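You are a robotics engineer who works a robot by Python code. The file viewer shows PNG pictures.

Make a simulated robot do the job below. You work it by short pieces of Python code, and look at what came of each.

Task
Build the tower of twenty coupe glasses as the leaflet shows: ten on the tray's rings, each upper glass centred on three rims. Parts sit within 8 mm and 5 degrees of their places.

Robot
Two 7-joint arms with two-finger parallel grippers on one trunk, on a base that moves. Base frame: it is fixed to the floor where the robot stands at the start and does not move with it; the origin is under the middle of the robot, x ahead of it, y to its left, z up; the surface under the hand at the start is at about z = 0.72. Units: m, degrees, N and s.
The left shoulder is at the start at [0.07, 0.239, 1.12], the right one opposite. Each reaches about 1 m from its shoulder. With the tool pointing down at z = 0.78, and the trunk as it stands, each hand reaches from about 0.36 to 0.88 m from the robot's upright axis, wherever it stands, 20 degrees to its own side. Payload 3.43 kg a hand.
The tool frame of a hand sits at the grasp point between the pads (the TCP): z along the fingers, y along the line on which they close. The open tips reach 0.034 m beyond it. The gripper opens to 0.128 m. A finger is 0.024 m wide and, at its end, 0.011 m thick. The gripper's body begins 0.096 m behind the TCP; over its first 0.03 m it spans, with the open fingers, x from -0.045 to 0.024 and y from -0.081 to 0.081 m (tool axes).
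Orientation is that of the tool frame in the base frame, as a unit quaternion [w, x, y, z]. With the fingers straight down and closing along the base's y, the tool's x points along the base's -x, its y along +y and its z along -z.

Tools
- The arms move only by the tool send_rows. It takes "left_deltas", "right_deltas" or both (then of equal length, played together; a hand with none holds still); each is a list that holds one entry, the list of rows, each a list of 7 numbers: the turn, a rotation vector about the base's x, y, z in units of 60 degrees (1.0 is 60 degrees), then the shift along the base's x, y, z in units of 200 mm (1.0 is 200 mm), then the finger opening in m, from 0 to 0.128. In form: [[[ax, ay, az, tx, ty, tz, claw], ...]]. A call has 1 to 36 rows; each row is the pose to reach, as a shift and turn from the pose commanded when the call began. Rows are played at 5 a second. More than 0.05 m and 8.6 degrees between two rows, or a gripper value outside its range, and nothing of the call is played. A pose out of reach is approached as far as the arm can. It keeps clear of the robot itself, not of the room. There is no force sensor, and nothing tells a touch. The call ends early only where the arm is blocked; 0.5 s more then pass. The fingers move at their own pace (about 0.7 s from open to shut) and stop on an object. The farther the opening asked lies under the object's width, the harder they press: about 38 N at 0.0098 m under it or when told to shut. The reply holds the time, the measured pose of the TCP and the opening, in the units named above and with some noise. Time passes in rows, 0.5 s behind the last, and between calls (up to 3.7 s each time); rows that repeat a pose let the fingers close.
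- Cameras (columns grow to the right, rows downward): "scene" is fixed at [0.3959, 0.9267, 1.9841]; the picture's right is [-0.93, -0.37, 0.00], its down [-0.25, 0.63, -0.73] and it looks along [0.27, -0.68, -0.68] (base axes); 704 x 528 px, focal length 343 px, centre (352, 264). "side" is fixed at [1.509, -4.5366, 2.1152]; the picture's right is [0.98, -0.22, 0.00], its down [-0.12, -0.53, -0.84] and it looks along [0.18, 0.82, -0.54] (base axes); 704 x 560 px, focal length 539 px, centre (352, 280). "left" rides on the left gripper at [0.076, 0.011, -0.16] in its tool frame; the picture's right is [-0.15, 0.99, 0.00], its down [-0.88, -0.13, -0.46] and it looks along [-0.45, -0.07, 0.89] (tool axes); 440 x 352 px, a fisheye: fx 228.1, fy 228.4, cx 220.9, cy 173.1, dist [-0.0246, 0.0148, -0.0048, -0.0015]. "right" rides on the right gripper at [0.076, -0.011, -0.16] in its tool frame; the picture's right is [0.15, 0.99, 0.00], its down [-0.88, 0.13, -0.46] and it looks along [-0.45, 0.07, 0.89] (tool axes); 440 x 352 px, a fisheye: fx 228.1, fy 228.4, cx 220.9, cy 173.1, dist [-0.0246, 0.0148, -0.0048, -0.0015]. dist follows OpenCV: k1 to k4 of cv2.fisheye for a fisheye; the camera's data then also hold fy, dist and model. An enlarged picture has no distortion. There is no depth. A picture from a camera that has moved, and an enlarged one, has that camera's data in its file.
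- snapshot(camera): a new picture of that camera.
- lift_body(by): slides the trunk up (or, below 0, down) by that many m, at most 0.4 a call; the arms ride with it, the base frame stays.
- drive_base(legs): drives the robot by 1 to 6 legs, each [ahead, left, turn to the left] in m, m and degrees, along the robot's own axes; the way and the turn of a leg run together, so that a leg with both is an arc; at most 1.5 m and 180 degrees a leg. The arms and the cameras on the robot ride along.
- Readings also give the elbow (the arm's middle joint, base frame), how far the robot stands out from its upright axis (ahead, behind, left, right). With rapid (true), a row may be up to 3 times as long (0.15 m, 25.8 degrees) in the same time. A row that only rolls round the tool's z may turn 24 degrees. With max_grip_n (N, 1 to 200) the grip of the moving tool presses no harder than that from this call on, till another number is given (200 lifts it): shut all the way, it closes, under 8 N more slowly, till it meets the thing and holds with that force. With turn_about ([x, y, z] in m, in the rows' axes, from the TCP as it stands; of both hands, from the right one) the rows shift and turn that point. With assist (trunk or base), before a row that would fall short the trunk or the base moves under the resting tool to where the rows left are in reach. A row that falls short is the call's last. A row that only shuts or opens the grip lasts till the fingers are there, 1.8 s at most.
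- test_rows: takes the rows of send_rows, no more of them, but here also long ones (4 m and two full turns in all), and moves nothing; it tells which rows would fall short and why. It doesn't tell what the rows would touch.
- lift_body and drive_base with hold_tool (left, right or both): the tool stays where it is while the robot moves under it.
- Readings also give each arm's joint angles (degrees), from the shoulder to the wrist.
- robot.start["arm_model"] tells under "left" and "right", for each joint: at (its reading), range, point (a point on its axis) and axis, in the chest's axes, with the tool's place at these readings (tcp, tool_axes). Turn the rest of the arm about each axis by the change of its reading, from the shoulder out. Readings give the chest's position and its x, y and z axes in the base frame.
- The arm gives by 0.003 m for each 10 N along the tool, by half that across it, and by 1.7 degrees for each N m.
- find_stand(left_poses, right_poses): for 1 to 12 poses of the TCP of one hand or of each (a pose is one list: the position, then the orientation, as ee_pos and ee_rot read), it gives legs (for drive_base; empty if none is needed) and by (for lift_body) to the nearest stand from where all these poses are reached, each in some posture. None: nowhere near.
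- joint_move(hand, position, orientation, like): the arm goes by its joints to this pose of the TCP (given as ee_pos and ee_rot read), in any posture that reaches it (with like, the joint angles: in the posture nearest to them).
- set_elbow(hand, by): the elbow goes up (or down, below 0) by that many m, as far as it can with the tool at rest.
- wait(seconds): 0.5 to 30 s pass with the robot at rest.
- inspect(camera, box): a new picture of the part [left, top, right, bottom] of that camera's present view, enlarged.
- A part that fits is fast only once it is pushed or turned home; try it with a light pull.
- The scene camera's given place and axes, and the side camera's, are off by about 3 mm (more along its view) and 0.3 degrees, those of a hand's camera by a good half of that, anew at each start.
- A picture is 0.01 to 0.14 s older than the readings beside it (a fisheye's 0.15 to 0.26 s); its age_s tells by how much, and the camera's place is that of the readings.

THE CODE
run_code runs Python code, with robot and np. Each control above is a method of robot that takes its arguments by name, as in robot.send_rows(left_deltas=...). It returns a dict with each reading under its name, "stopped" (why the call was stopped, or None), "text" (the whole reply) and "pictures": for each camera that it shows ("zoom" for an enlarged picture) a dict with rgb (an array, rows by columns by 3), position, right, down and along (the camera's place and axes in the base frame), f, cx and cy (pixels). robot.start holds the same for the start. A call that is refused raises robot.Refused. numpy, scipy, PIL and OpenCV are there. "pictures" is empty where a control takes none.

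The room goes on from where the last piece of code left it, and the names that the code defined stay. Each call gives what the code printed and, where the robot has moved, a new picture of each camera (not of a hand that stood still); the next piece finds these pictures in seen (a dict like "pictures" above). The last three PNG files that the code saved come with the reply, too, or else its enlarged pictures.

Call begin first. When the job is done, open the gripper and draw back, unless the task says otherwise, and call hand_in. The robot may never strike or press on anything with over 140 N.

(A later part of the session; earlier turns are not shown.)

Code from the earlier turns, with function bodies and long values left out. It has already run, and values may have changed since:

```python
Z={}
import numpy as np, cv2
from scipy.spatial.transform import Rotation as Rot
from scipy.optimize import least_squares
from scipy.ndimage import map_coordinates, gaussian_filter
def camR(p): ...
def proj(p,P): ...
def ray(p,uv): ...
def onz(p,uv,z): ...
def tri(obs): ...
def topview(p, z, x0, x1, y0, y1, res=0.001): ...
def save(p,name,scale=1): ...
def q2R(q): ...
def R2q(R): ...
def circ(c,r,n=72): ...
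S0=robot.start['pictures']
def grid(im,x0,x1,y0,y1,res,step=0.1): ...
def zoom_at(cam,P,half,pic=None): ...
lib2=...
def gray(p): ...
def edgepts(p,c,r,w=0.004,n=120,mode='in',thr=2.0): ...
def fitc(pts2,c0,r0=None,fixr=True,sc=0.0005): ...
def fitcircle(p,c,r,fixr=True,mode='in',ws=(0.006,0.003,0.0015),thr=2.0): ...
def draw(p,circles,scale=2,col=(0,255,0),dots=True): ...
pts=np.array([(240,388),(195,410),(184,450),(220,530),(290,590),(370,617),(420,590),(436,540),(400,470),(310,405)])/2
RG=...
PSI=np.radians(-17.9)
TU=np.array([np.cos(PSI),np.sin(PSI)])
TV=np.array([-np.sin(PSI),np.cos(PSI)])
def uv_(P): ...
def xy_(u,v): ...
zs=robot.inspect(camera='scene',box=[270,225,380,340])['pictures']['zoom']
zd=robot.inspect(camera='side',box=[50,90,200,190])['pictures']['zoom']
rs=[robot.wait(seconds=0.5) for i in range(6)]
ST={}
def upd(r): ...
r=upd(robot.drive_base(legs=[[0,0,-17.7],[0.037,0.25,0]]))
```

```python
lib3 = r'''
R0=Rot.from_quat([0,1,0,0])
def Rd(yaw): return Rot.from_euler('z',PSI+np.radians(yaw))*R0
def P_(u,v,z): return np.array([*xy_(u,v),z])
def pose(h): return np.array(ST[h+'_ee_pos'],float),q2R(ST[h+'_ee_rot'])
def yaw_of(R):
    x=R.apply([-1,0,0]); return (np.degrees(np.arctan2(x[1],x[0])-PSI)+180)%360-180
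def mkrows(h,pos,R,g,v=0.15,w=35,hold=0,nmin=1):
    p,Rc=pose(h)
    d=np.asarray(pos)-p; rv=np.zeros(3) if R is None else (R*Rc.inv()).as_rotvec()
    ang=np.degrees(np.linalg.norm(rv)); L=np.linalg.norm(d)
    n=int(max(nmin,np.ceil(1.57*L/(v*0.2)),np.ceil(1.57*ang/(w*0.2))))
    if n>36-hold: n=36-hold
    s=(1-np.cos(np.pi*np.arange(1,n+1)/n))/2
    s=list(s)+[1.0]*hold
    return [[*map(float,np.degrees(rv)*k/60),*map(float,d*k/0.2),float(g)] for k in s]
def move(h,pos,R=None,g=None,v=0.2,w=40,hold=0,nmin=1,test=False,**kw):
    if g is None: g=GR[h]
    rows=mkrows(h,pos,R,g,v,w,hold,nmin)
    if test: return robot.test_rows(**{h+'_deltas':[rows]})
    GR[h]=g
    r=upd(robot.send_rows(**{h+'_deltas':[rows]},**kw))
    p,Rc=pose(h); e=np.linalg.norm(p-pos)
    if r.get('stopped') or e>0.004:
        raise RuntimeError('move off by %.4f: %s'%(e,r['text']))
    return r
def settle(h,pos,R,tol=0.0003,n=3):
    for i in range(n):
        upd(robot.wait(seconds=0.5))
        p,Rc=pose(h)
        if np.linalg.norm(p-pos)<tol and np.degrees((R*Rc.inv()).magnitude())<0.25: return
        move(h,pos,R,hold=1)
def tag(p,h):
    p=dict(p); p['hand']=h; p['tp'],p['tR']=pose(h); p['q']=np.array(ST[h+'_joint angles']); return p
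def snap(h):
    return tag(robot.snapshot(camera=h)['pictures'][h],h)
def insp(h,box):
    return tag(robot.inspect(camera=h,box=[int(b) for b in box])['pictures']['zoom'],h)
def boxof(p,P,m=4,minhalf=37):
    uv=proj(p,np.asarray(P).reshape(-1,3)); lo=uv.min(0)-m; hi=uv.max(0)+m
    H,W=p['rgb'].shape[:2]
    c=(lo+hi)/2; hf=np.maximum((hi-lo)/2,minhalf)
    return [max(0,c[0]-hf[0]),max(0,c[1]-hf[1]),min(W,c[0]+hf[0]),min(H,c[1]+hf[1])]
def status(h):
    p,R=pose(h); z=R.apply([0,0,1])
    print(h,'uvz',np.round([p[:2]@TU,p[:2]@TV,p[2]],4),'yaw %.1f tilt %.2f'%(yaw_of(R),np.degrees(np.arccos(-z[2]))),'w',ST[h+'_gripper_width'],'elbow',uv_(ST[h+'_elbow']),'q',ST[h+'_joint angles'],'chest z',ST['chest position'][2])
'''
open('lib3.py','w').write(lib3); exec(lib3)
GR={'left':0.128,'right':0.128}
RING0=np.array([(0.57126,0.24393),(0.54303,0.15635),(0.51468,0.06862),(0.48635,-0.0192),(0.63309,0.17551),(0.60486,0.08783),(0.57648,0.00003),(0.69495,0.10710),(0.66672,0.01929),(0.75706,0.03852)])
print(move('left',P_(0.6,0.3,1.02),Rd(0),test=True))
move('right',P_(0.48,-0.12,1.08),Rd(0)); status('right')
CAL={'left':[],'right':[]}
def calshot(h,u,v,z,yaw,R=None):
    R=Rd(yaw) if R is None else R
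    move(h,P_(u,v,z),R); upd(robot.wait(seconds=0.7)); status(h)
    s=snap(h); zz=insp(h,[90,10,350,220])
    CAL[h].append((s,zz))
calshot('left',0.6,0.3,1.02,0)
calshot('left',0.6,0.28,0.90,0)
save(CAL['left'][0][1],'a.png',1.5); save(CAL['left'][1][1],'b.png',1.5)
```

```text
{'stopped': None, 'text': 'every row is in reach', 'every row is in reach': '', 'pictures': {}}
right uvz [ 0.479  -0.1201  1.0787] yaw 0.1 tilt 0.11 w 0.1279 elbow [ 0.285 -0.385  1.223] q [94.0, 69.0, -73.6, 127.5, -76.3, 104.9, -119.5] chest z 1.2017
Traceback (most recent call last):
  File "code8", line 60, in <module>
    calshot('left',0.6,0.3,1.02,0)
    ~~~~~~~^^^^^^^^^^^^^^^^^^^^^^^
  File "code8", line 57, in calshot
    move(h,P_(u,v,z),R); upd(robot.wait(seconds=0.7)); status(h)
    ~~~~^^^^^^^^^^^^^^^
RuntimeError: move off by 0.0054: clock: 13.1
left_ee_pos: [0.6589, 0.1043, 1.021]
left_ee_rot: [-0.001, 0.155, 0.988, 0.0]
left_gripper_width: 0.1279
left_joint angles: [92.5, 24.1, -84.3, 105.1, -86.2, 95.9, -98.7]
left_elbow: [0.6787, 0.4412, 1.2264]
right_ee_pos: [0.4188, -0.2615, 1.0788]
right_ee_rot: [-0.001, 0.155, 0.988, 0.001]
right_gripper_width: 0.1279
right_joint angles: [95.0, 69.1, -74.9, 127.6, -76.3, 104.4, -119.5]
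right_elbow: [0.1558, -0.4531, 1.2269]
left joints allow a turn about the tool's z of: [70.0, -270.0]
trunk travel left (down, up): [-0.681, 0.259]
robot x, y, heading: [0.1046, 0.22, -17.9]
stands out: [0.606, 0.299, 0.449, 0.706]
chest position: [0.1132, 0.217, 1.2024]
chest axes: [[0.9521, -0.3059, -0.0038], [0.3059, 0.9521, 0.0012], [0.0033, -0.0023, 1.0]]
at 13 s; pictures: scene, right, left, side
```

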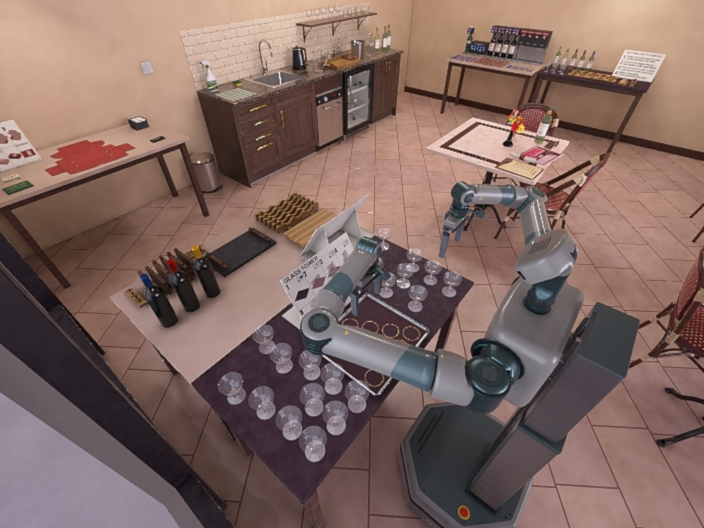

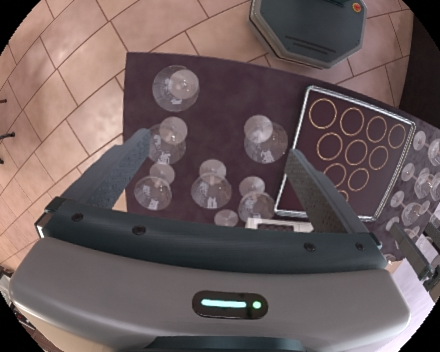

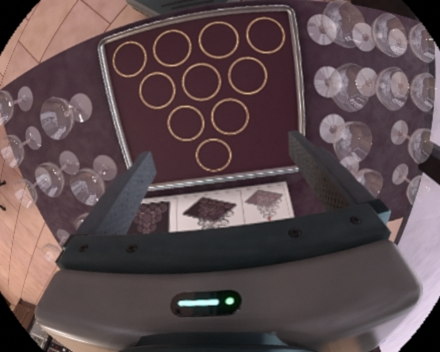

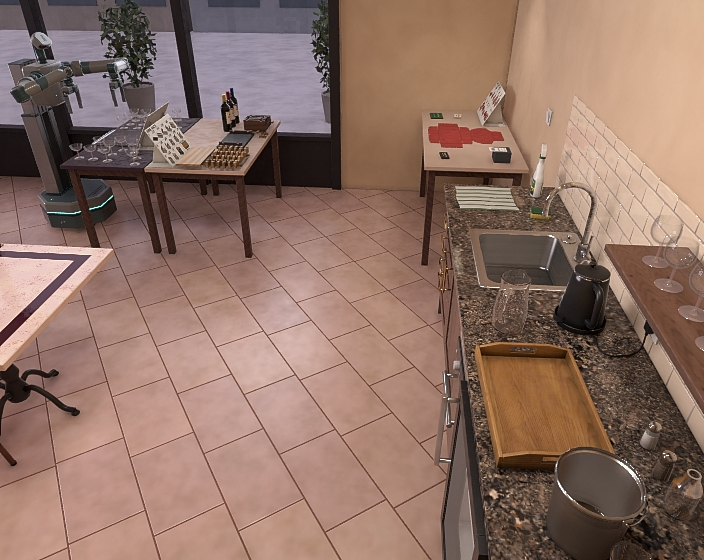

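```python
for i in range(3):
    upd(robot.wait(seconds=0.5)); status('left')
def mv0(h,pos,R,hold=0):
    r=upd(robot.send_rows(**{h+'_deltas':[mkrows(h,pos,R,GR[h],0.2,40,hold)]})); status(h)
    for i in range(2):
        upd(robot.wait(seconds=0.5)); status(h)
mv0('left',P_(0.6,0.3,1.02),Rd(0))
mv0('left',P_(0.6,0.28,0.92),Rd(0))
mv0('left',P_(0.6,0.28,0.92),Rd(0))
```

```text
left uvz [0.5948 0.3019 1.0213] yaw 0.1 tilt 0.11 w 0.1279 elbow [0.51  0.628 1.226] q [92.5, 24.2, -84.3, 105.1, -86.2, 95.9, -98.7] chest z 1.2024
left uvz [0.5948 0.302  1.0213] yaw 0.1 tilt 0.11 w 0.1279 elbow [0.51  0.628 1.226] q [92.5, 24.2, -84.3, 105.1, -86.2, 95.9, -98.7] chest z 1.2024
left uvz [0.5948 0.302  1.0212] yaw 0.1 tilt 0.11 w 0.1279 elbow [0.51  0.628 1.226] q [92.5, 24.2, -84.3, 105.1, -86.2, 95.9, -98.7] chest z 1.2024
left uvz [0.6006 0.2991 1.0208] yaw 0.1 tilt 0.23 w 0.1279 elbow [0.509 0.626 1.223] q [92.4, 23.7, -84.4, 104.0, -86.3, 95.9, -99.4] chest z 1.2024
left uvz [0.6006 0.2991 1.0208] yaw 0.1 tilt 0.11 w 0.1279 elbow [0.509 0.626 1.223] q [92.4, 23.7, -84.4, 104.0, -86.4, 95.9, -99.4] chest z 1.2024
left uvz [0.6006 0.2991 1.0209] yaw 0.1 tilt 0.11 w 0.1279 elbow [0.509 0.626 1.223] q [92.4, 23.7, -84.4, 104.0, -86.4, 95.9, -99.4] chest z 1.2024
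left uvz [0.6008 0.2801 0.9186] yaw 0.1 tilt 0.36 w 0.1279 elbow [0.513 0.61  1.161] q [84.2, 21.5, -89.4, 103.0, -96.1, 89.8, -98.4] chest z 1.2024
left uvz [0.6009 0.2802 0.9187] yaw 0.1 tilt 0.34 w 0.1279 elbow [0.513 0.61  1.161] q [84.2, 21.5, -89.3, 103.1, -96.1, 89.8, -98.4] chest z 1.2024
left uvz [0.6009 0.2804 0.9189] yaw 0.1 tilt 0.34 w 0.1279 elbow [0.513 0.61  1.161] q [84.3, 21.5, -89.3, 103.1, -96.1, 89.8, -98.4] chest z 1.2024
left uvz [0.6005 0.2812 0.9187] yaw -0.4 tilt 0.11 w 0.1279 elbow [0.512 0.61  1.161] q [84.2, 21.6, -89.2, 103.0, -95.7, 89.7, -99.1] chest z 1.2024
left uvz [0.6005 0.2812 0.9187] yaw -0.4 tilt 0.16 w 0.1279 elbow [0.512 0.61  1.161] q [84.2, 21.6, -89.2, 103.0, -95.7, 89.7, -99.2] chest z 1.2024
left uvz [0.6004 0.2812 0.9187] yaw -0.4 tilt 0.16 w 0.1279 elbow [0.512 0.61  1.161] q [84.2, 21.6, -89.2, 103.0, -95.7, 89.7, -99.2] chest z 1.2024
at 20 s; pictures: scene, left, side
```

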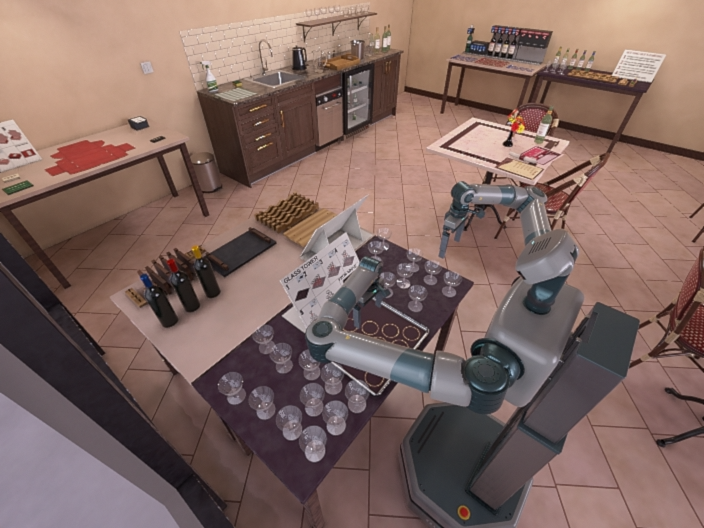

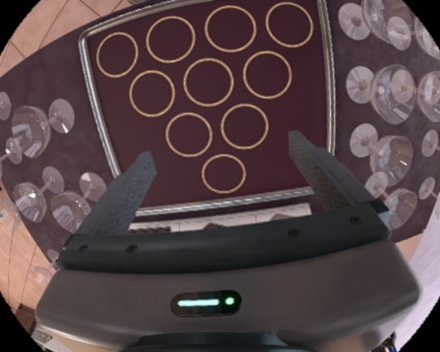

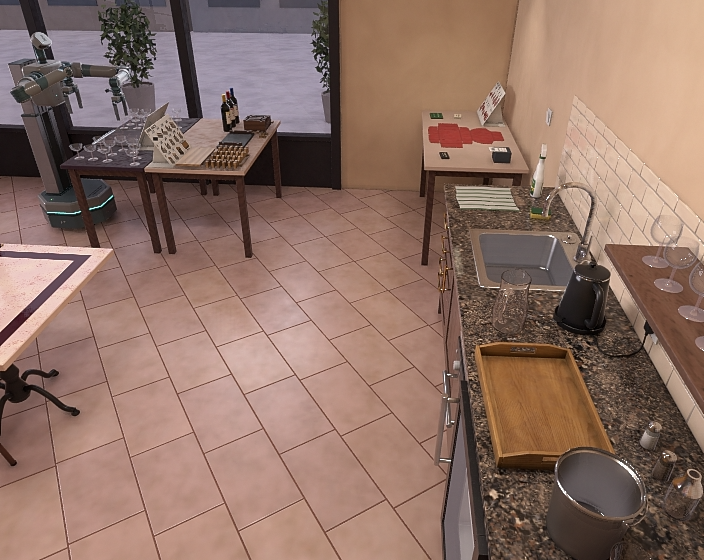

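```python
lib3=lib3.replace("e>0.004","e>0.008"); open('lib3.py','w').write(lib3); exec(lib3)
for a in [(0.6,0.28,0.92,0),(0.58,0.27,1.02,-50),(0.56,0.27,0.88,-90),(0.55,0.30,0.84,-45),(0.56,0.27,0.82,0),(0.56,0.27,0.88,45),(0.55,0.33,1.0,30)]:
    calshot('left',*a)
def mont(ims,cols=3,size=440):
    ims=[np.asarray(i['rgb'] if isinstance(i,dict) else i) for i in ims]
    ims=[cv2.resize(i,(size,int(size*i.shape[0]/i.shape[1])),interpolation=cv2.INTER_AREA) for i in ims]
    H=max(i.shape[0] for i in ims); rows=(len(ims)+cols-1)//cols
    M=np.zeros((rows*H,cols*size,3),np.uint8)
    for k,i in enumerate(ims): M[(k//cols)*H:(k//cols)*H+i.shape[0],(k%cols)*size:(k%cols+1)*size]=i
    return M
save(mont([draw(z,[([*c,0.724],0.0364) for c in RING0],1) for s,z in CAL['left']],4,350),'a.png')
```

```text
left uvz [0.5989 0.2794 0.9198] yaw 0.2 tilt 0.11 w 0.1279 elbow [0.512 0.608 1.164] q [84.2, 21.5, -89.1, 103.0, -95.5, 89.8, -98.6] chest z 1.2024
left uvz [0.582  0.2703 1.0214] yaw -49.7 tilt 0.26 w 0.1279 elbow [0.519 0.601 1.227] q [92.5, 20.6, -84.7, 105.8, -86.5, 95.4, -144.4] chest z 1.205
Traceback (most recent call last):
  File "code10", line 4, in <module>
    calshot('left',*a)
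    ~~~~~~~^^^^^^^^^^^
  File "code8", line 57, in calshot
    move(h,P_(u,v,z),R); upd(robot.wait(seconds=0.7)); status(h)
    ~~~~^^^^^^^^^^^^^^^
RuntimeError: move off by 0.0365: clock: 26.1
left_ee_pos: [0.6202, 0.0855, 0.9162]
left_ee_rot: [0.002, 0.755, 0.655, 0.0]
left_gripper_width: 0.1279
left_joint angles: [95.4, 20.2, -104.1, 109.3, -89.6, 76.5, -171.8]
left_elbow: [0.6742, 0.4128, 1.2288]
left hand out of reach, approached as far as the arm can: row 6 (row 6: joint 7 at its end (1 is at the shoulder); short by 0.015 m and 4.0 degrees)
right_ee_pos: [0.4194, -0.2614, 1.079]
right_ee_rot: [-0.001, 0.155, 0.988, 0.0]
right_gripper_width: 0.1279
right_joint angles: [95.9, 69.0, -75.5, 127.4, -75.9, 104.4, -119.5]
right_elbow: [0.1563, -0.4544, 1.2266]
left joints allow a turn about the tool's z of: [0.0, -340.0]
trunk travel left (down, up): [-0.685, 0.255]
robot x, y, heading: [0.1046, 0.22, -17.9]
stands out: [0.611, 0.299, 0.426, 0.706]
chest position: [0.1118, 0.2154, 1.1986]
chest axes: [[0.9521, -0.3058, -0.0041], [0.3058, 0.9521, 0.0011], [0.0036, -0.0024, 1.0]]
at 26 s; pictures: scene, left, side, 047_zoom.png, 051_zoom.png
```

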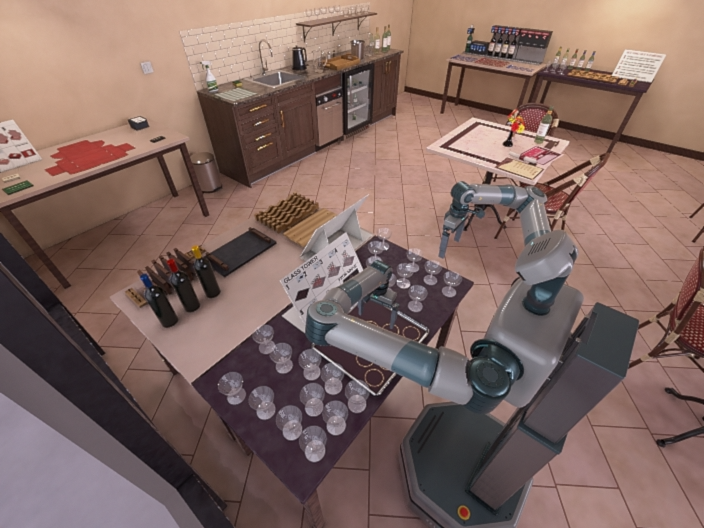

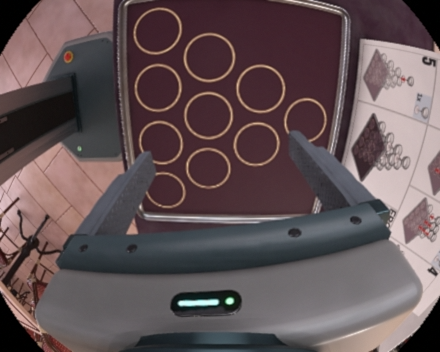

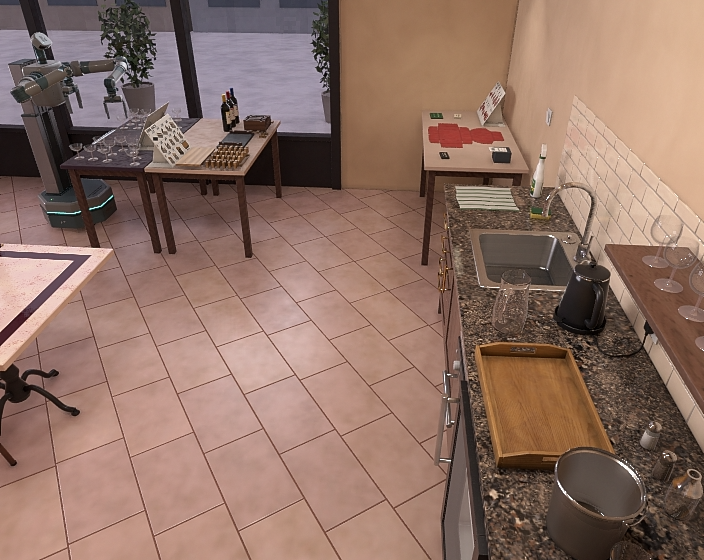

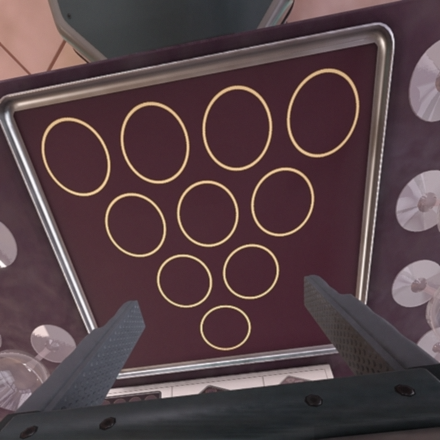

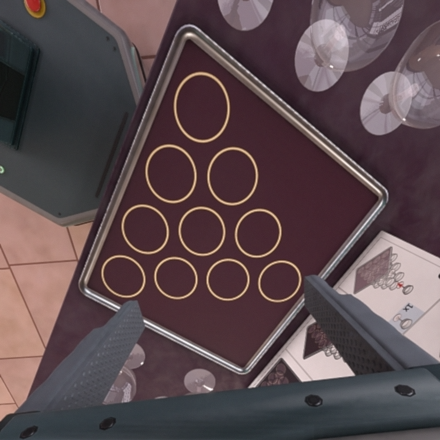

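```python
lib3=lib3.replace("    GR[h]=g\n","    t=robot.test_rows(**{h+'_deltas':[rows]})\n    if 'every row is in reach' not in t['text']: raise RuntimeError('not in reach: '+t['text'])\n    GR[h]=g\n"); open('lib3.py','w').write(lib3); exec(lib3)
for a in [(0.55,0.30,0.86,-45),(0.56,0.27,0.82,0),(0.56,0.27,0.88,45),(0.55,0.30,0.9,90),(0.52,0.28,0.95,135),(0.55,0.33,1.0,30)]:
    calshot('left',*a)
def mont(ims,cols=3,size=440):
    ims=[np.asarray(i['rgb'] if isinstance(i,dict) else i) for i in ims]
    ims=[cv2.resize(i,(size,int(size*i.shape[0]/i.shape[1])),interpolation=cv2.INTER_AREA) for i in ims]
    H=max(i.shape[0] for i in ims); rows=(len(ims)+cols-1)//cols
    M=np.zeros((rows*H,cols*size,3),np.uint8)
    for k,i in enumerate(ims): M[(k//cols)*H:(k//cols)*H+i.shape[0],(k%cols)*size:(k%cols+1)*size]=i
    return M
move('left',P_(0.5,0.62,1.06),Rd(20)); status('left')
for a in [(0.58,0.22,1.02,0),(0.6,0.26,0.92,0),(0.55,0.25,0.86,40),(0.56,0.27,0.82,0),(0.56,0.27,0.88,-45),(0.55,0.24,0.9,-90),(0.52,0.26,0.95,-135),(0.55,0.2,1.0,-30)]:
    calshot('right',*a)
save(mont([draw(z,[([*c,0.724],0.0364) for c in RING0],1) for s,z in CAL['left']+CAL['right']],4,300),'a.png')
```

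```text
left uvz [0.5514 0.2961 0.8599] yaw -45.0 tilt 0.32 w 0.1279 elbow [0.51  0.619 1.185] q [90.1, 23.1, -105.7, 111.7, -95.9, 75.5, -135.8] chest z 1.1941
left uvz [0.5595 0.2706 0.8198] yaw -0.0 tilt 0.16 w 0.1279 elbow [0.515 0.595 1.146] q [84.2, 19.7, -104.3, 106.6, -100.5, 75.8, -91.3] chest z 1.1941
left uvz [0.5599 0.2698 0.8789] yaw 45.1 tilt 0.16 w 0.1279 elbow [0.518 0.603 1.171] q [87.9, 20.5, -99.3, 108.8, -95.4, 81.2, -46.1] chest z 1.1929
left uvz [0.5504 0.3005 0.9006] yaw 89.9 tilt 0.16 w 0.1279 elbow [0.505 0.632 1.182] q [89.3, 24.9, -97.5, 113.4, -93.8, 83.2, -1.4] chest z 1.1894
left uvz [0.5193 0.28   0.9499] yaw 135.1 tilt 0.26 w 0.1279 elbow [0.513 0.619 1.207] q [92.5, 22.8, -93.1, 118.1, -89.3, 87.1, 50.2] chest z 1.1894
left uvz [0.5513 0.3302 1.0005] yaw 30.0 tilt 0.34 w 0.1279 elbow [0.492 0.663 1.23 ] q [96.2, 29.3, -88.9, 115.3, -83.5, 91.6, -64.0] chest z 1.1839
left uvz [0.4996 0.6197 1.0599] yaw 20.1 tilt 0.47 w 0.1279 elbow [0.279 0.87  1.222] q [101.1, 69.5, -83.3, 123.0, -77.0, 101.6, -104.8] chest z 1.1811
right uvz [0.5794 0.219  1.0199] yaw 0.1 tilt 0.16 w 0.1279 elbow [ 0.518 -0.111  1.225] q [94.5, 20.1, -84.6, 105.2, -84.1, 95.6, -94.4] chest z 1.1862
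right uvz [0.5985 0.2585 0.9211] yaw -0.0 tilt 0.11 w 0.1279 elbow [ 0.528 -0.077  1.16 ] q [86.5, 15.0, -89.8, 99.1, -93.7, 89.6, -95.8] chest z 1.1862
right uvz [0.5491 0.2488 0.8587] yaw 39.9 tilt 0.11 w 0.1279 elbow [ 0.521 -0.086  1.129] q [82.4, 16.6, -95.0, 107.2, -99.3, 85.3, -128.5] chest z 1.1862
right uvz [0.5611 0.271  0.8214] yaw -0.2 tilt 0.26 w 0.1279 elbow [ 0.518 -0.066  1.088] q [77.3, 13.7, -94.1, 101.5, -103.7, 85.3, -91.1] chest z 1.1862
right uvz [0.5615 0.2702 0.8804] yaw -44.9 tilt 0.23 w 0.1279 elbow [ 0.521 -0.071  1.11 ] q [79.4, 13.9, -87.8, 103.7, -100.2, 92.0, -45.5] chest z 1.1862
right uvz [0.5478 0.2414 0.8985] yaw -90.2 tilt 0.26 w 0.1279 elbow [ 0.513 -0.094  1.108] q [78.6, 17.6, -84.0, 109.3, -99.7, 96.1, 0.8] chest z 1.1862
right uvz [0.5211 0.2588 0.9497] yaw -134.6 tilt 0.47 w 0.1279 elbow [ 0.524 -0.075  1.146] q [83.8, 15.1, -82.6, 112.7, -93.6, 97.9, 51.7] chest z 1.1858
right uvz [0.5499 0.2003 1.0003] yaw -30.2 tilt 0.41 w 0.1279 elbow [ 0.513 -0.131  1.188] q [89.2, 22.8, -80.9, 112.5, -87.2, 98.6, -59.9] chest z 1.1884
at 76 s; pictures: scene, right, left, side, a.png
```

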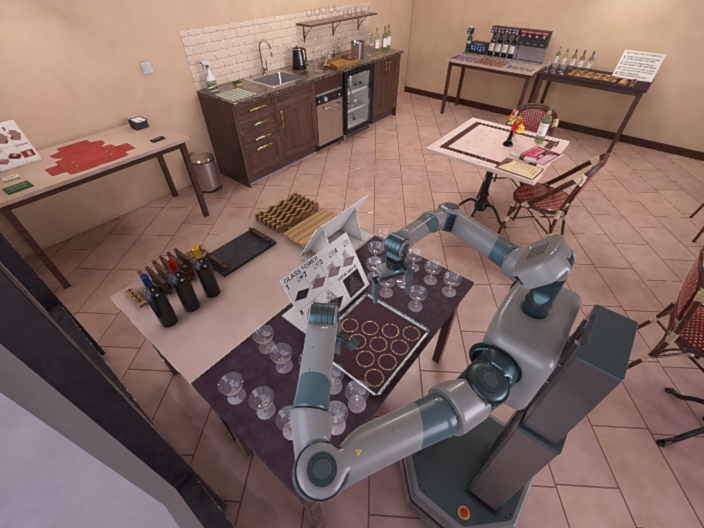

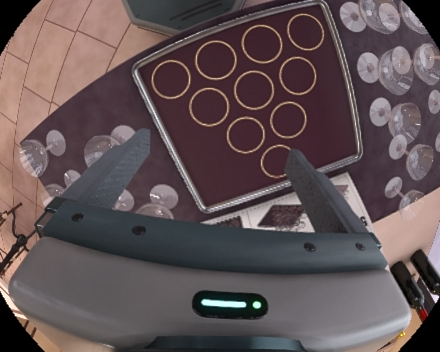

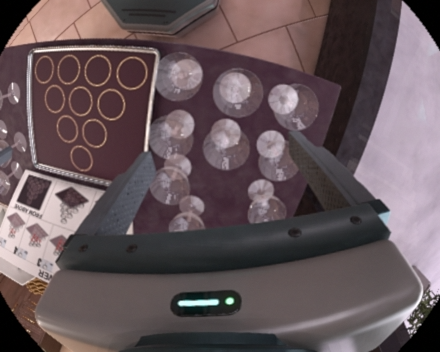

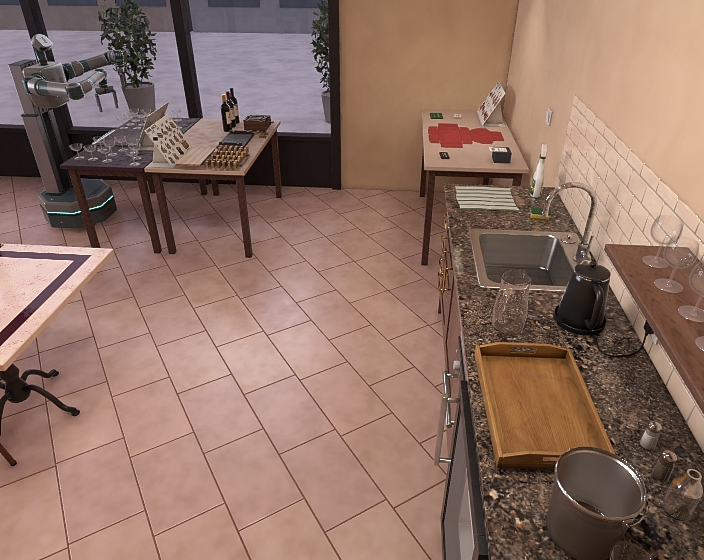

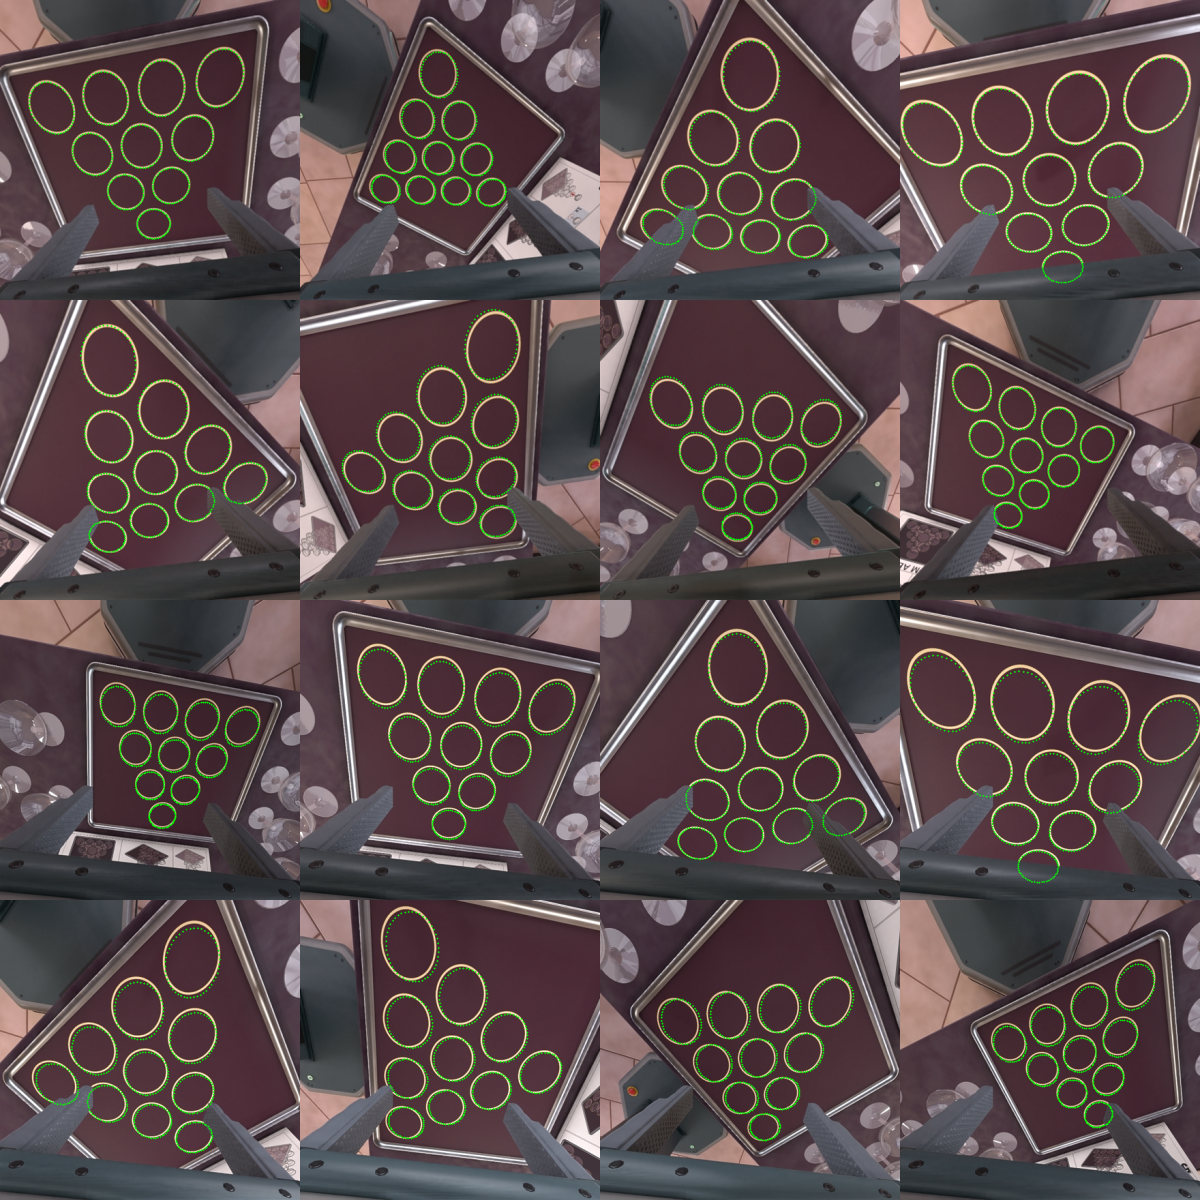

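```python
lib4=r'''
def lattice(c,yaw,pitch):
    # c = centre ring; returns the 10 rings in RING0 order
    U=np.array([np.cos(yaw),np.sin(yaw)]); V=np.array([-np.sin(yaw),np.cos(yaw)]); h=pitch*np.sqrt(3)/2
    L=[(-1,1.5),(-1,.5),(-1,-.5),(-1,-1.5),(0,1),(0,0),(0,-1),(1,.5),(1,-.5),(2,0)]
    return np.array([np.asarray(c[:2])+a*h*U+b*pitch*V for a,b in L])
def corr(p,x):
    M=camR(p); q=dict(p)
    M2=Rot.from_rotvec(x[:3]).as_matrix()@M
    q['right'],q['down'],q['along']=M2; q['position']=np.asarray(p['position'])+M.T@x[3:6]
    return q
def ringpts(p,c,r,w=0.008,n=60):
    im=np.asarray(p['rgb'],float); g=im[...,1]+0.3*im[...,0]-0.6*im[...,2]; H,W=g.shape
    a=np.linspace(0,2*np.pi,n,endpoint=False); s=np.linspace(-w,w,81)
    P=np.stack([c[0]+(r+s[None])*np.cos(a)[:,None],c[1]+(r+s[None])*np.sin(a)[:,None],np.full((n,81),c[2])],-1)
    uv=proj(p,P); pr=map_coordinates(g,[uv[...,1],uv[...,0]],order=1,mode='nearest')
    ok=(uv[...,0].min(1)>1)&(uv[...,0].max(1)<W-2)&(uv[...,1].min(1)>1)&(uv[...,1].max(1)<H-2)
    lo=np.percentile(pr,20,axis=1); hi=pr.max(1)
    wt=np.clip(pr-(lo+0.5*(hi-lo))[:,None],0,None)
    ok&=(hi-lo>35)&(wt[:,0]==0)&(wt[:,-1]==0)&((wt>0).sum(1)*2*w/80<0.005)
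    e=(uv*wt[...,None]).sum(1)/(wt.sum(1)[:,None]+1e-9)
    return e[ok]
'''
open('lib4.py','w').write(lib4); exec(lib4)
OBS={h:[[ringpts(z,[*c,0.724],0.0364) for c in RING0] for s,z in CAL[h]] for h in CAL}
def resid(p,ob,rings,z,r):
    return np.concatenate([np.hypot(*(onz(p,e,z)[:,:2]-c).T)-r for e,c in zip(ob,rings) if len(e)])
FIT={}
for h in CAL:
    def f(x):
        rings=lattice(x[6:8],x[9],x[10])
        return np.concatenate([resid(corr(z,x[:6]),ob,rings,x[8],x[11]) for (s,z),ob in zip(CAL[h],OBS[h])])
    x0=np.r_[np.zeros(6),0.605,0.088,0.724,PSI,0.092,0.0364]
    s=least_squares(f,x0,loss='soft_l1',f_scale=0.0003,x_scale=0.001); x=s.x; FIT[h]=x
    print(h,'rot deg',np.degrees(x[:3]).round(3),'t mm',(x[3:6]*1e3).round(2),'ring',x[6:9].round(5),np.degrees(x[9]).round(3),x[10:].round(5),'rms',np.sqrt(np.mean(f(x)**2)),np.median(abs(f(x))))
    for (s_,z),ob in zip(CAL[h],OBS[h]):
        zc=corr(z,x[:6])
        g=lambda y: resid(zc,ob,lattice(x[6:8]+y[:2],x[9]+y[3],x[10]),x[8]+y[2],x[11])
        y=least_squares(g,np.zeros(4),loss='soft_l1',f_scale=0.0003,x_scale=0.001).x
        print('  yaw %.0f'%yaw_of(z['tR']),(y[:3]*1e3).round(2),np.degrees(y[3]).round(2),'res',np.median(abs(g(y))).round(5))
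```

```text
left rot deg [ 0.163 -0.819  0.866] t mm [-2.16  0.1  -6.18] ring [0.60223 0.09023 0.73051] -16.887 [0.09208 0.03636] rms 0.00043130257634643103 0.0002617253264230318
  yaw 0 [ 0.41 -0.44 -0.85] 0.07 res 0.0001
  yaw -50 [-0.02  0.25  0.05] 0.04 res 8e-05
  yaw -45 [ 0.38  0.31 -0.28] 0.0 res 0.00012
  yaw -0 [-0.55 -0.02  0.66] -0.02 res 0.00012
  yaw 45 [ 0.22 -0.04 -0.17] -0.03 res 8e-05
  yaw 90 [-0.26  0.46  0.7 ] 0.03 res 0.0001
  yaw 135 [-0.15 -0.08  0.05] -0.04 res 8e-05
  yaw 30 [-0.04 -1.04 -1.06] 0.02 res 7e-05
right rot deg [ 0.131 -0.092 -0.133] t mm [  1.03  28.35 -53.22] ring [0.60224 0.08993 0.78811] -17.972 [0.09189 0.0363 ] rms 0.00043613073423290154 0.00030027282246711945
  yaw 0 [-0.3   0.2   0.15] 0.01 res 6e-05
  yaw -0 [-0.53 -0.18 -1.91] 0.0 res 8e-05
  yaw 40 [ 0.45 -0.3  -0.3 ] -0.01 res 7e-05
  yaw -0 [ 0.04  0.55 -0.65] 0.09 res 9e-05
  yaw -45 [ 0.08 -0.07  0.34] -0.08 res 9e-05
  yaw -90 [ 0.38 -0.43  0.56] 0.01 res 9e-05
  yaw -135 [-0.22  0.44  0.12] -0.0 res 6e-05
  yaw -30 [ 0.08 -0.13  1.1 ] 0.02 res 6e-05
at 76 s; pictures: none, as the robot has not moved
```

```python
VIEWS=[]
def viewpose(p,ob):
    # ring pattern pose as this view alone sees it (kept for a light-weight joint fit)
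    return None
for h in CAL:
    for (s,z),ob in zip(CAL[h],OBS[h]): VIEWS.append((h,z,[e[::2] for e in ob]))
VIEWS.append(('left',Z['l0'],[ringpts(Z['l0'],[*c,0.724],0.0364)[::2] for c in RING0]))
VIEWS.append(('right',S0['right'],[ringpts(S0['right'],[*c,0.724],0.0364)[::2] for c in RING0]))
nv=len(VIEWS)
def f(x):
    out=[x[0:3]/np.radians(0.2),x[3:6]/0.002,x[6:9]/np.radians(0.2),x[9:12]/0.002]
    rings=lattice(x[12:14],x[15],x[16])
    for i,(h,z,ob) in enumerate(VIEWS):
        e=x[18+6*i:24+6*i]
        c=(x[0:6] if h=='left' else x[6:12])+e
        r=resid(corr(z,c),ob,rings,x[14],x[17])/0.0003
        out+= [np.sign(r)*np.sqrt(np.log1p(r*r)), e[:3]/np.radians(0.08), e[3:]/0.0005]
    return np.concatenate(out)
x0=np.r_[np.zeros(12),0.603,0.089,0.724,PSI,0.092,0.0364,np.zeros(6*nv)]
s=least_squares(f,x0,x_scale=0.001,max_nfev=30); x=s.x
sd=np.sqrt(np.diag(np.linalg.inv(s.jac.T@s.jac)))
for k,h in ((0,'left'),(6,'right')):
    print(h,np.degrees(x[k:k+3]).round(3),(x[k+3:k+6]*1e3).round(2),'sd',np.degrees(sd[k:k+3]).round(3),(sd[k+3:k+6]*1e3).round(2))
print(x[12:15].round(5),np.degrees(x[15]),x[16:18].round(5),sd[12:18])
for i in range(nv): print(VIEWS[i][0],np.degrees(x[18+6*i:21+6*i]).round(2),(x[21+6*i:24+6*i]*1e3).round(2))
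CC={'left':x[0:6].copy(),'right':x[6:12].copy()}
RINGS=lattice(x[12:14],x[15],x[16]); ZT=x[14]; PITCH=x[16]; RR=x[17]; RYAW=x[15]
```

```text
left [-0.037 -0.077  0.009] [ 0.76 -0.59 -1.56] sd [0.03  0.052 0.089] [0.26 0.68 1.27]
right [-0.027 -0.031 -0.083] [1.64 1.12 1.7 ] sd [0.031 0.051 0.088] [0.26 0.69 1.27]
[0.60217 0.09021 0.72617] -17.947053192617446 [0.09197 0.03633] [1.73790173e-04 1.77593588e-04 1.49198735e-03 1.68183663e-03
 1.16090542e-04 4.60025593e-05]
left [-0.03  0.05 -0.02] [-0.21  0.06 -0.64]
left [ 0.06 -0.01 -0.02] [0.17 0.32 0.67]
left [ 0.02  0.   -0.  ] [-0.09  0.27 -0.26]
left [-0.06  0.01  0.03] [-0.08 -0.03  0.53]
left [-0.02 -0.03  0.04] [-0.05 -0.36 -0.52]
left [-0.04  0.06  0.02] [-0.37 -0.62  0.54]
left [0.04 0.01 0.07] [ 0.19 -0.15  0.23]
left [ 0.08 -0.06 -0.03] [ 0.6   0.78 -0.17]
right [ 0.07 -0.   -0.  ] [0.09 0.19 0.33]
right [-0.01  0.    0.01] [ 0.27  1.18 -1.25]
right [ 0.   -0.05 -0.01] [ 0.32 -0.02 -0.28]
right [-0.04  0.11 -0.05] [-0.41  0.17 -0.4 ]
right [-0.04 -0.03  0.07] [-0.12 -0.26  0.36]
right [-0.12  0.03  0.01] [-0.45 -0.42  0.4 ]
right [ 0.03 -0.    0.01] [-0.14 -0.35  0.12]
right [ 0.06 -0.   -0.02] [ 0.4  -0.65  0.92]
left [-0.06 -0.04 -0.08] [-0.12 -0.3  -0.48]
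right [ 0.05 -0.05 -0.03] [ 0.14  0.23 -0.09]
at 76 s; pictures: none, as the robot has not moved
```

```python
lib5=r'''
def C(p): return corr(p,CC[p['hand']])
def toolpose(p):
    # tool pose at the time of picture p, from the (finer) camera reading
    R=Rot.from_matrix(camR(p).T@MC[p['hand']]); 
    return np.asarray(p['position'])-R.apply(TC[p['hand']]),R
def grip(h,g,n=3,**kw):
    GR[h]=g
    return upd(robot.send_rows(**{h+'_deltas':[[[0,0,0,0,0,0,float(g)]]*n]},**kw))
'''
open('lib5.py','w').write(lib5); exec(lib5)
MC={};TC={}
for h in CAL:
    Ms=Rot.from_matrix([camR(z)@z['tR'].as_matrix() for s,z in CAL[h]]); MC[h]=Ms.mean().as_matrix()
    T=np.array([Rot.from_matrix(camR(z).T@MC[h]).inv().apply(z['position']-z['tp']) for s,z in CAL[h]]); TC[h]=T.mean(0)
    print(h,MC[h].round(4),TC[h].round(5),T.std(0).round(5),np.degrees((Ms*Ms.mean().inv()).magnitude()).round(2))
FING={}
ims=[]
for h in ['left','right']:
    for g in (0.088,0.02):
        grip(h,g); upd(robot.wait(seconds=0.5)); w=ST[h+'_gripper_width']
        z=insp(h,[130,105,310,245] if g>0.05 else [180,105,260,185]); FING[h,g]=(z,w)
        tp,R=toolpose(z); im=cv2.resize(z['rgb'],None,fx=2,fy=2,interpolation=cv2.INTER_CUBIC)
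        for sg in(-1,1):
            for pt in [(0.012,w/2,0.034),(-0.012,w/2,0.034),(0.012,w/2+0.011,0.034),(0.012,w/2,0.0),(-0.012,w/2,0.0),(0.012,w/2,0.017)]:
                u,v=(proj(C(z),tp+R.apply([pt[0],sg*pt[1],pt[2]]))+0.5)*2-0.5
                cv2.circle(im,(int(round(u)),int(round(v))),2,(0,255,0),-1)
        ims.append(im); print(h,g,w)
    grip(h,0.128)
save(mont(ims[:2],2,800),'a.png'); save(mont(ims[2:],2,800),'b.png')
```

```text
left [[-1.463e-01  9.892e-01 -2.000e-04]
 [-8.803e-01 -1.303e-01 -4.561e-01]
 [-4.512e-01 -6.660e-02  8.899e-01]] [ 0.07602  0.01151 -0.15977] [0.00116 0.00046 0.00068] [0.02 0.05 0.1  0.15 0.08 0.16 0.11 0.17]
right [[ 1.460e-01  9.893e-01 -6.000e-04]
 [-8.804e-01  1.297e-01 -4.561e-01]
 [-4.511e-01  6.710e-02  8.899e-01]] [ 0.07626 -0.01109 -0.15922] [0.00079 0.00053 0.0012 ] [0.11 0.13 0.04 0.18 0.23 0.16 0.21 0.14]
left 0.088 0.0882
left 0.02 0.0205
right 0.088 0.088
right 0.02 0.0195
at 86 s; pictures: scene, side, a.png, b.png
```

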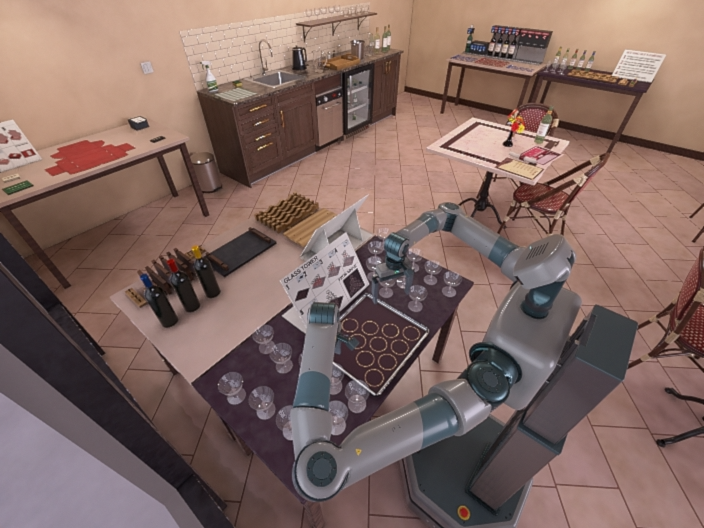

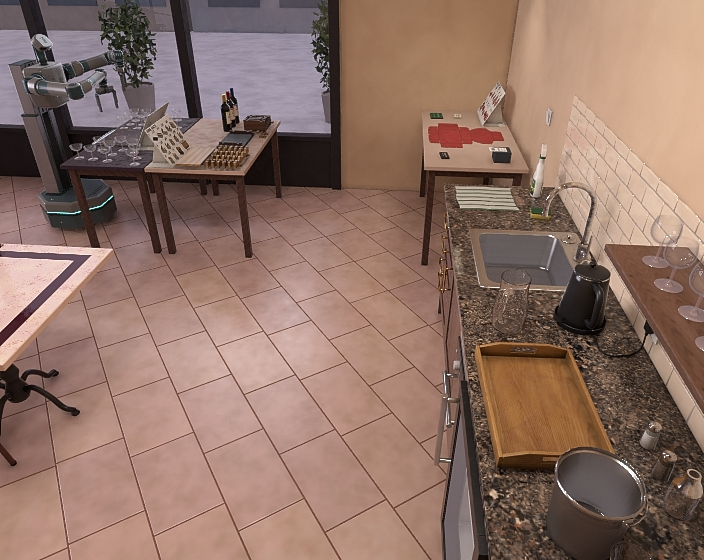

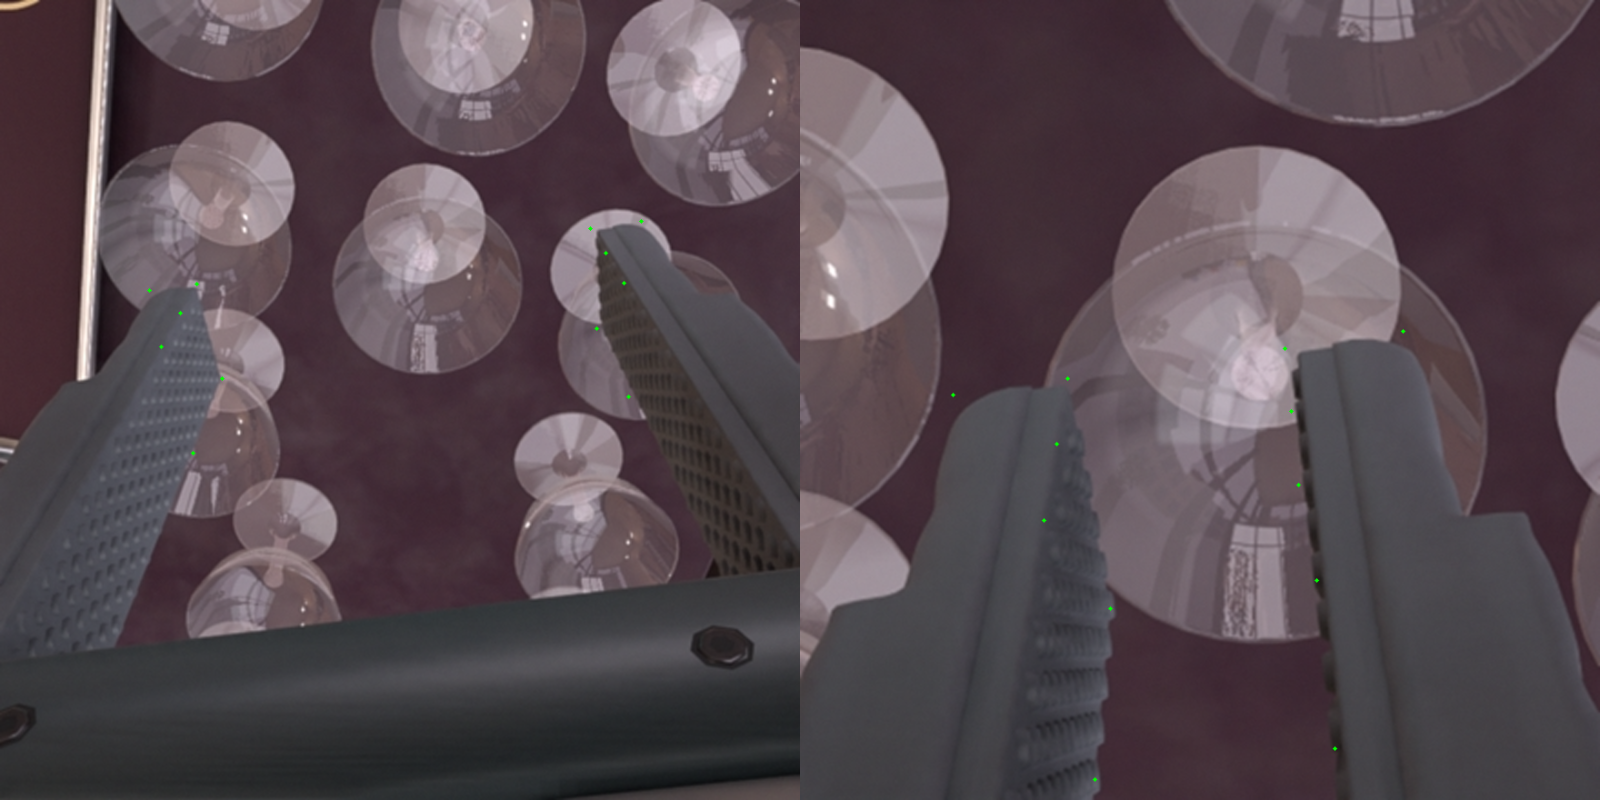

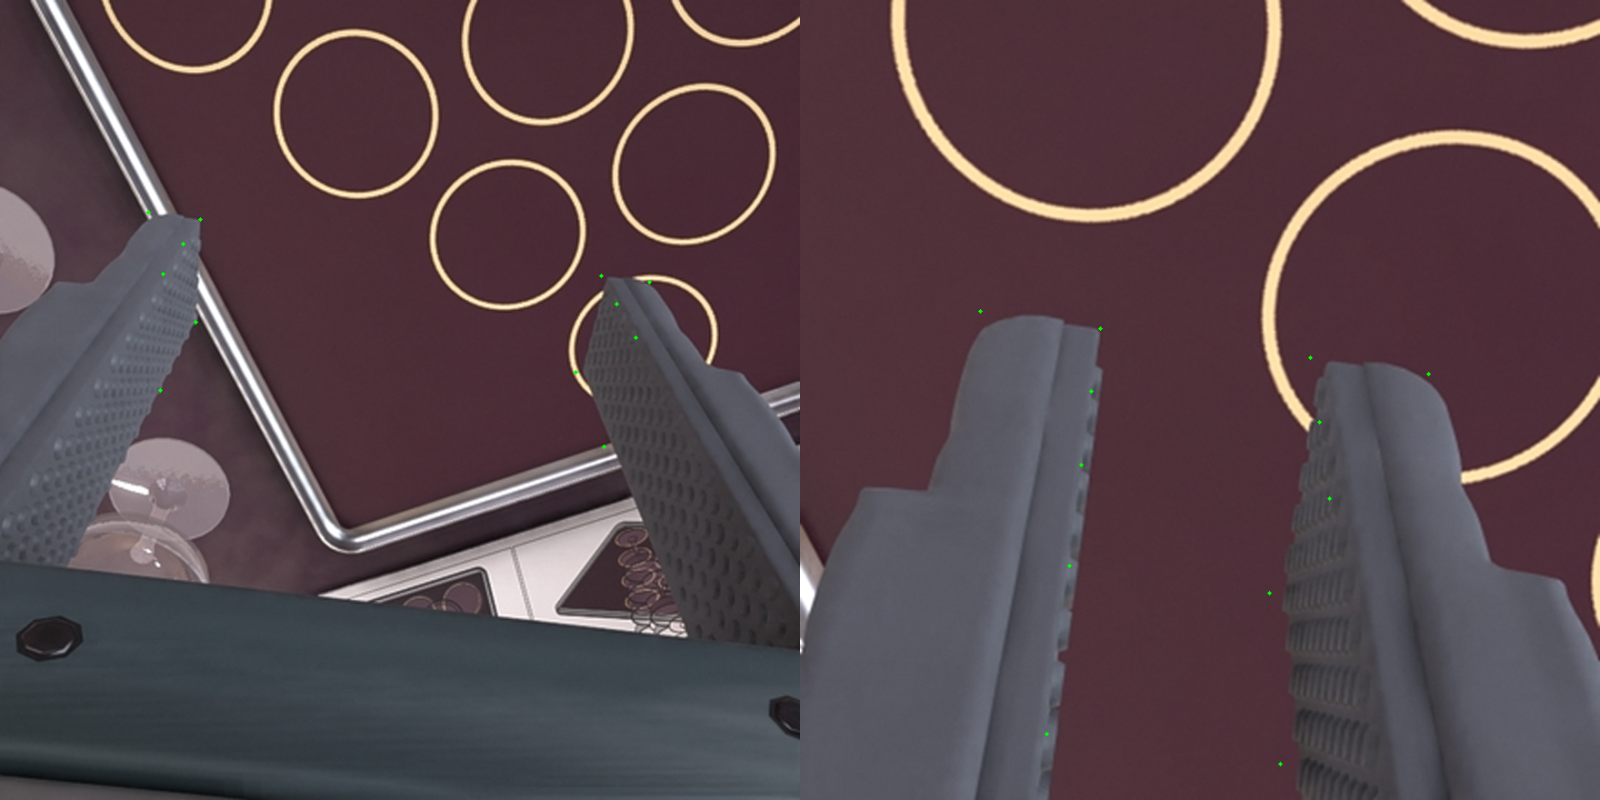

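```python
for i,(h,z,ob) in enumerate(VIEWS[:16]):
    zt=corr(corr(z,x[18+6*i:24+6*i]),np.zeros(6)); 
    tp_true,R_true=toolpose(zt); tp_c,R_c=toolpose(z)
    print(h,'yaw %4.0f'%yaw_of(z['tR']),'cam-read minus tcp-read',((tp_c-z['tp'])*1e3).round(1),np.degrees((R_c*z['tR'].inv()).as_rotvec()).round(2),' fit minus cam-read',((tp_true-tp_c)*1e3).round(1),np.degrees((R_true*R_c.inv()).as_rotvec()).round(2))
for i in range(4):
    upd(robot.wait(seconds=1)); s=snap('right'); tp,R=toolpose(s); print(s['tp'],tp.round(4),s['position'],s['along'])
```

```text
left yaw    0 cam-read minus tcp-read [ 1.3  0.6 -0.5] [-0.02  0.01  0.  ]  fit minus cam-read [-0.5 -0.2  0.6] [-0.02  0.04 -0.04]
left yaw  -50 cam-read minus tcp-read [-1.3  1.3  0.1] [ 0.03 -0.03 -0.03]  fit minus cam-read [ 0.4 -0.7 -0.4] [-0.05 -0.03 -0.02]
left yaw  -45 cam-read minus tcp-read [-0.8  1.  -0.8] [-0.08  0.04 -0.04]  fit minus cam-read [-0.  -0.2  0.4] [-0.02 -0.01 -0.  ]
left yaw   -0 cam-read minus tcp-read [-0.3  0.4  0.4] [-0.13 -0.04 -0.06]  fit minus cam-read [ 0.  -0.1 -0.6] [0.01 0.06 0.02]
left yaw   45 cam-read minus tcp-read [ 1.6  1.  -0.2] [-0.    0.08  0.02]  fit minus cam-read [-0.6 -0.2  0.3] [0.   0.02 0.05]
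left yaw   90 cam-read minus tcp-read [0.2 0.7 0.5] [0.09 0.11 0.07]  fit minus cam-read [ 0.3 -0.6 -0.8] [-0.07 -0.03 -0.01]
left yaw  135 cam-read minus tcp-read [0.  0.7 1.3] [0.01 0.1  0.04]  fit minus cam-read [-0.2  0.  -0.2] [ 0.05 -0.03  0.06]
left yaw   30 cam-read minus tcp-read [-0.9 -0.3 -0.8] [-0.11  0.13  0.02]  fit minus cam-read [0.8 0.8 0.6] [ 0.08 -0.08 -0.  ]
right yaw    0 cam-read minus tcp-read [-0.2  1.   1.3] [ 0.06  0.09 -0.02]  fit minus cam-read [ 0.5  0.  -0.1] [-0.01 -0.07  0.  ]
right yaw   -0 cam-read minus tcp-read [-0.7 -0.1 -2.1] [ 0.11 -0.04  0.07]  fit minus cam-read [0.5 0.2 1.6] [-0.    0.01  0.01]
right yaw   40 cam-read minus tcp-read [ 1.5  0.9 -0.2] [-0.03  0.01  0.03]  fit minus cam-read [-0.4  0.3  0.2] [0.05 0.02 0.02]
right yaw   -0 cam-read minus tcp-read [ 0.5  0.4 -1.3] [0.06 0.06 0.16]  fit minus cam-read [-0.3 -0.7  0.4] [-0.07  0.05 -0.09]
right yaw  -45 cam-read minus tcp-read [-0.8  0.6 -0.7] [-0.14 -0.11 -0.16]  fit minus cam-read [-0.1  0.1 -0.5] [0.03 0.03 0.07]
right yaw  -90 cam-read minus tcp-read [ 0.  -0.5  1.1] [-0.13  0.06  0.08]  fit minus cam-read [-0.4  0.6 -0.7] [ 0.13  0.01 -0.01]
right yaw -135 cam-read minus tcp-read [-0.1  1.   0.5] [ 0.14  0.1  -0.12]  fit minus cam-read [ 0.1  0.2 -0.2] [-0.01  0.02  0.01]
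right yaw  -30 cam-read minus tcp-read [-0.2  0.   1.3] [ 0.1   0.09 -0.04]  fit minus cam-read [ 0.3  0.3 -1. ] [-0.03 -0.05 -0.01]
[0.5845 0.0227 1.    ] [0.5852 0.0229 1.0007] [0.5272 0.0727 1.1602] [ 0.3443 -0.2937 -0.8918]
[0.5845 0.0227 1.    ] [0.5851 0.0229 1.0007] [0.5272 0.0727 1.1602] [ 0.3443 -0.2937 -0.8918]
[0.5845 0.0227 1.    ] [0.5851 0.0229 1.0007] [0.5272 0.0727 1.1602] [ 0.3443 -0.2937 -0.8918]
[0.5845 0.0227 1.    ] [0.5851 0.0229 1.0007] [0.5272 0.0727 1.1602] [ 0.3443 -0.2937 -0.8918]
at 90 s; pictures: scene, side
```

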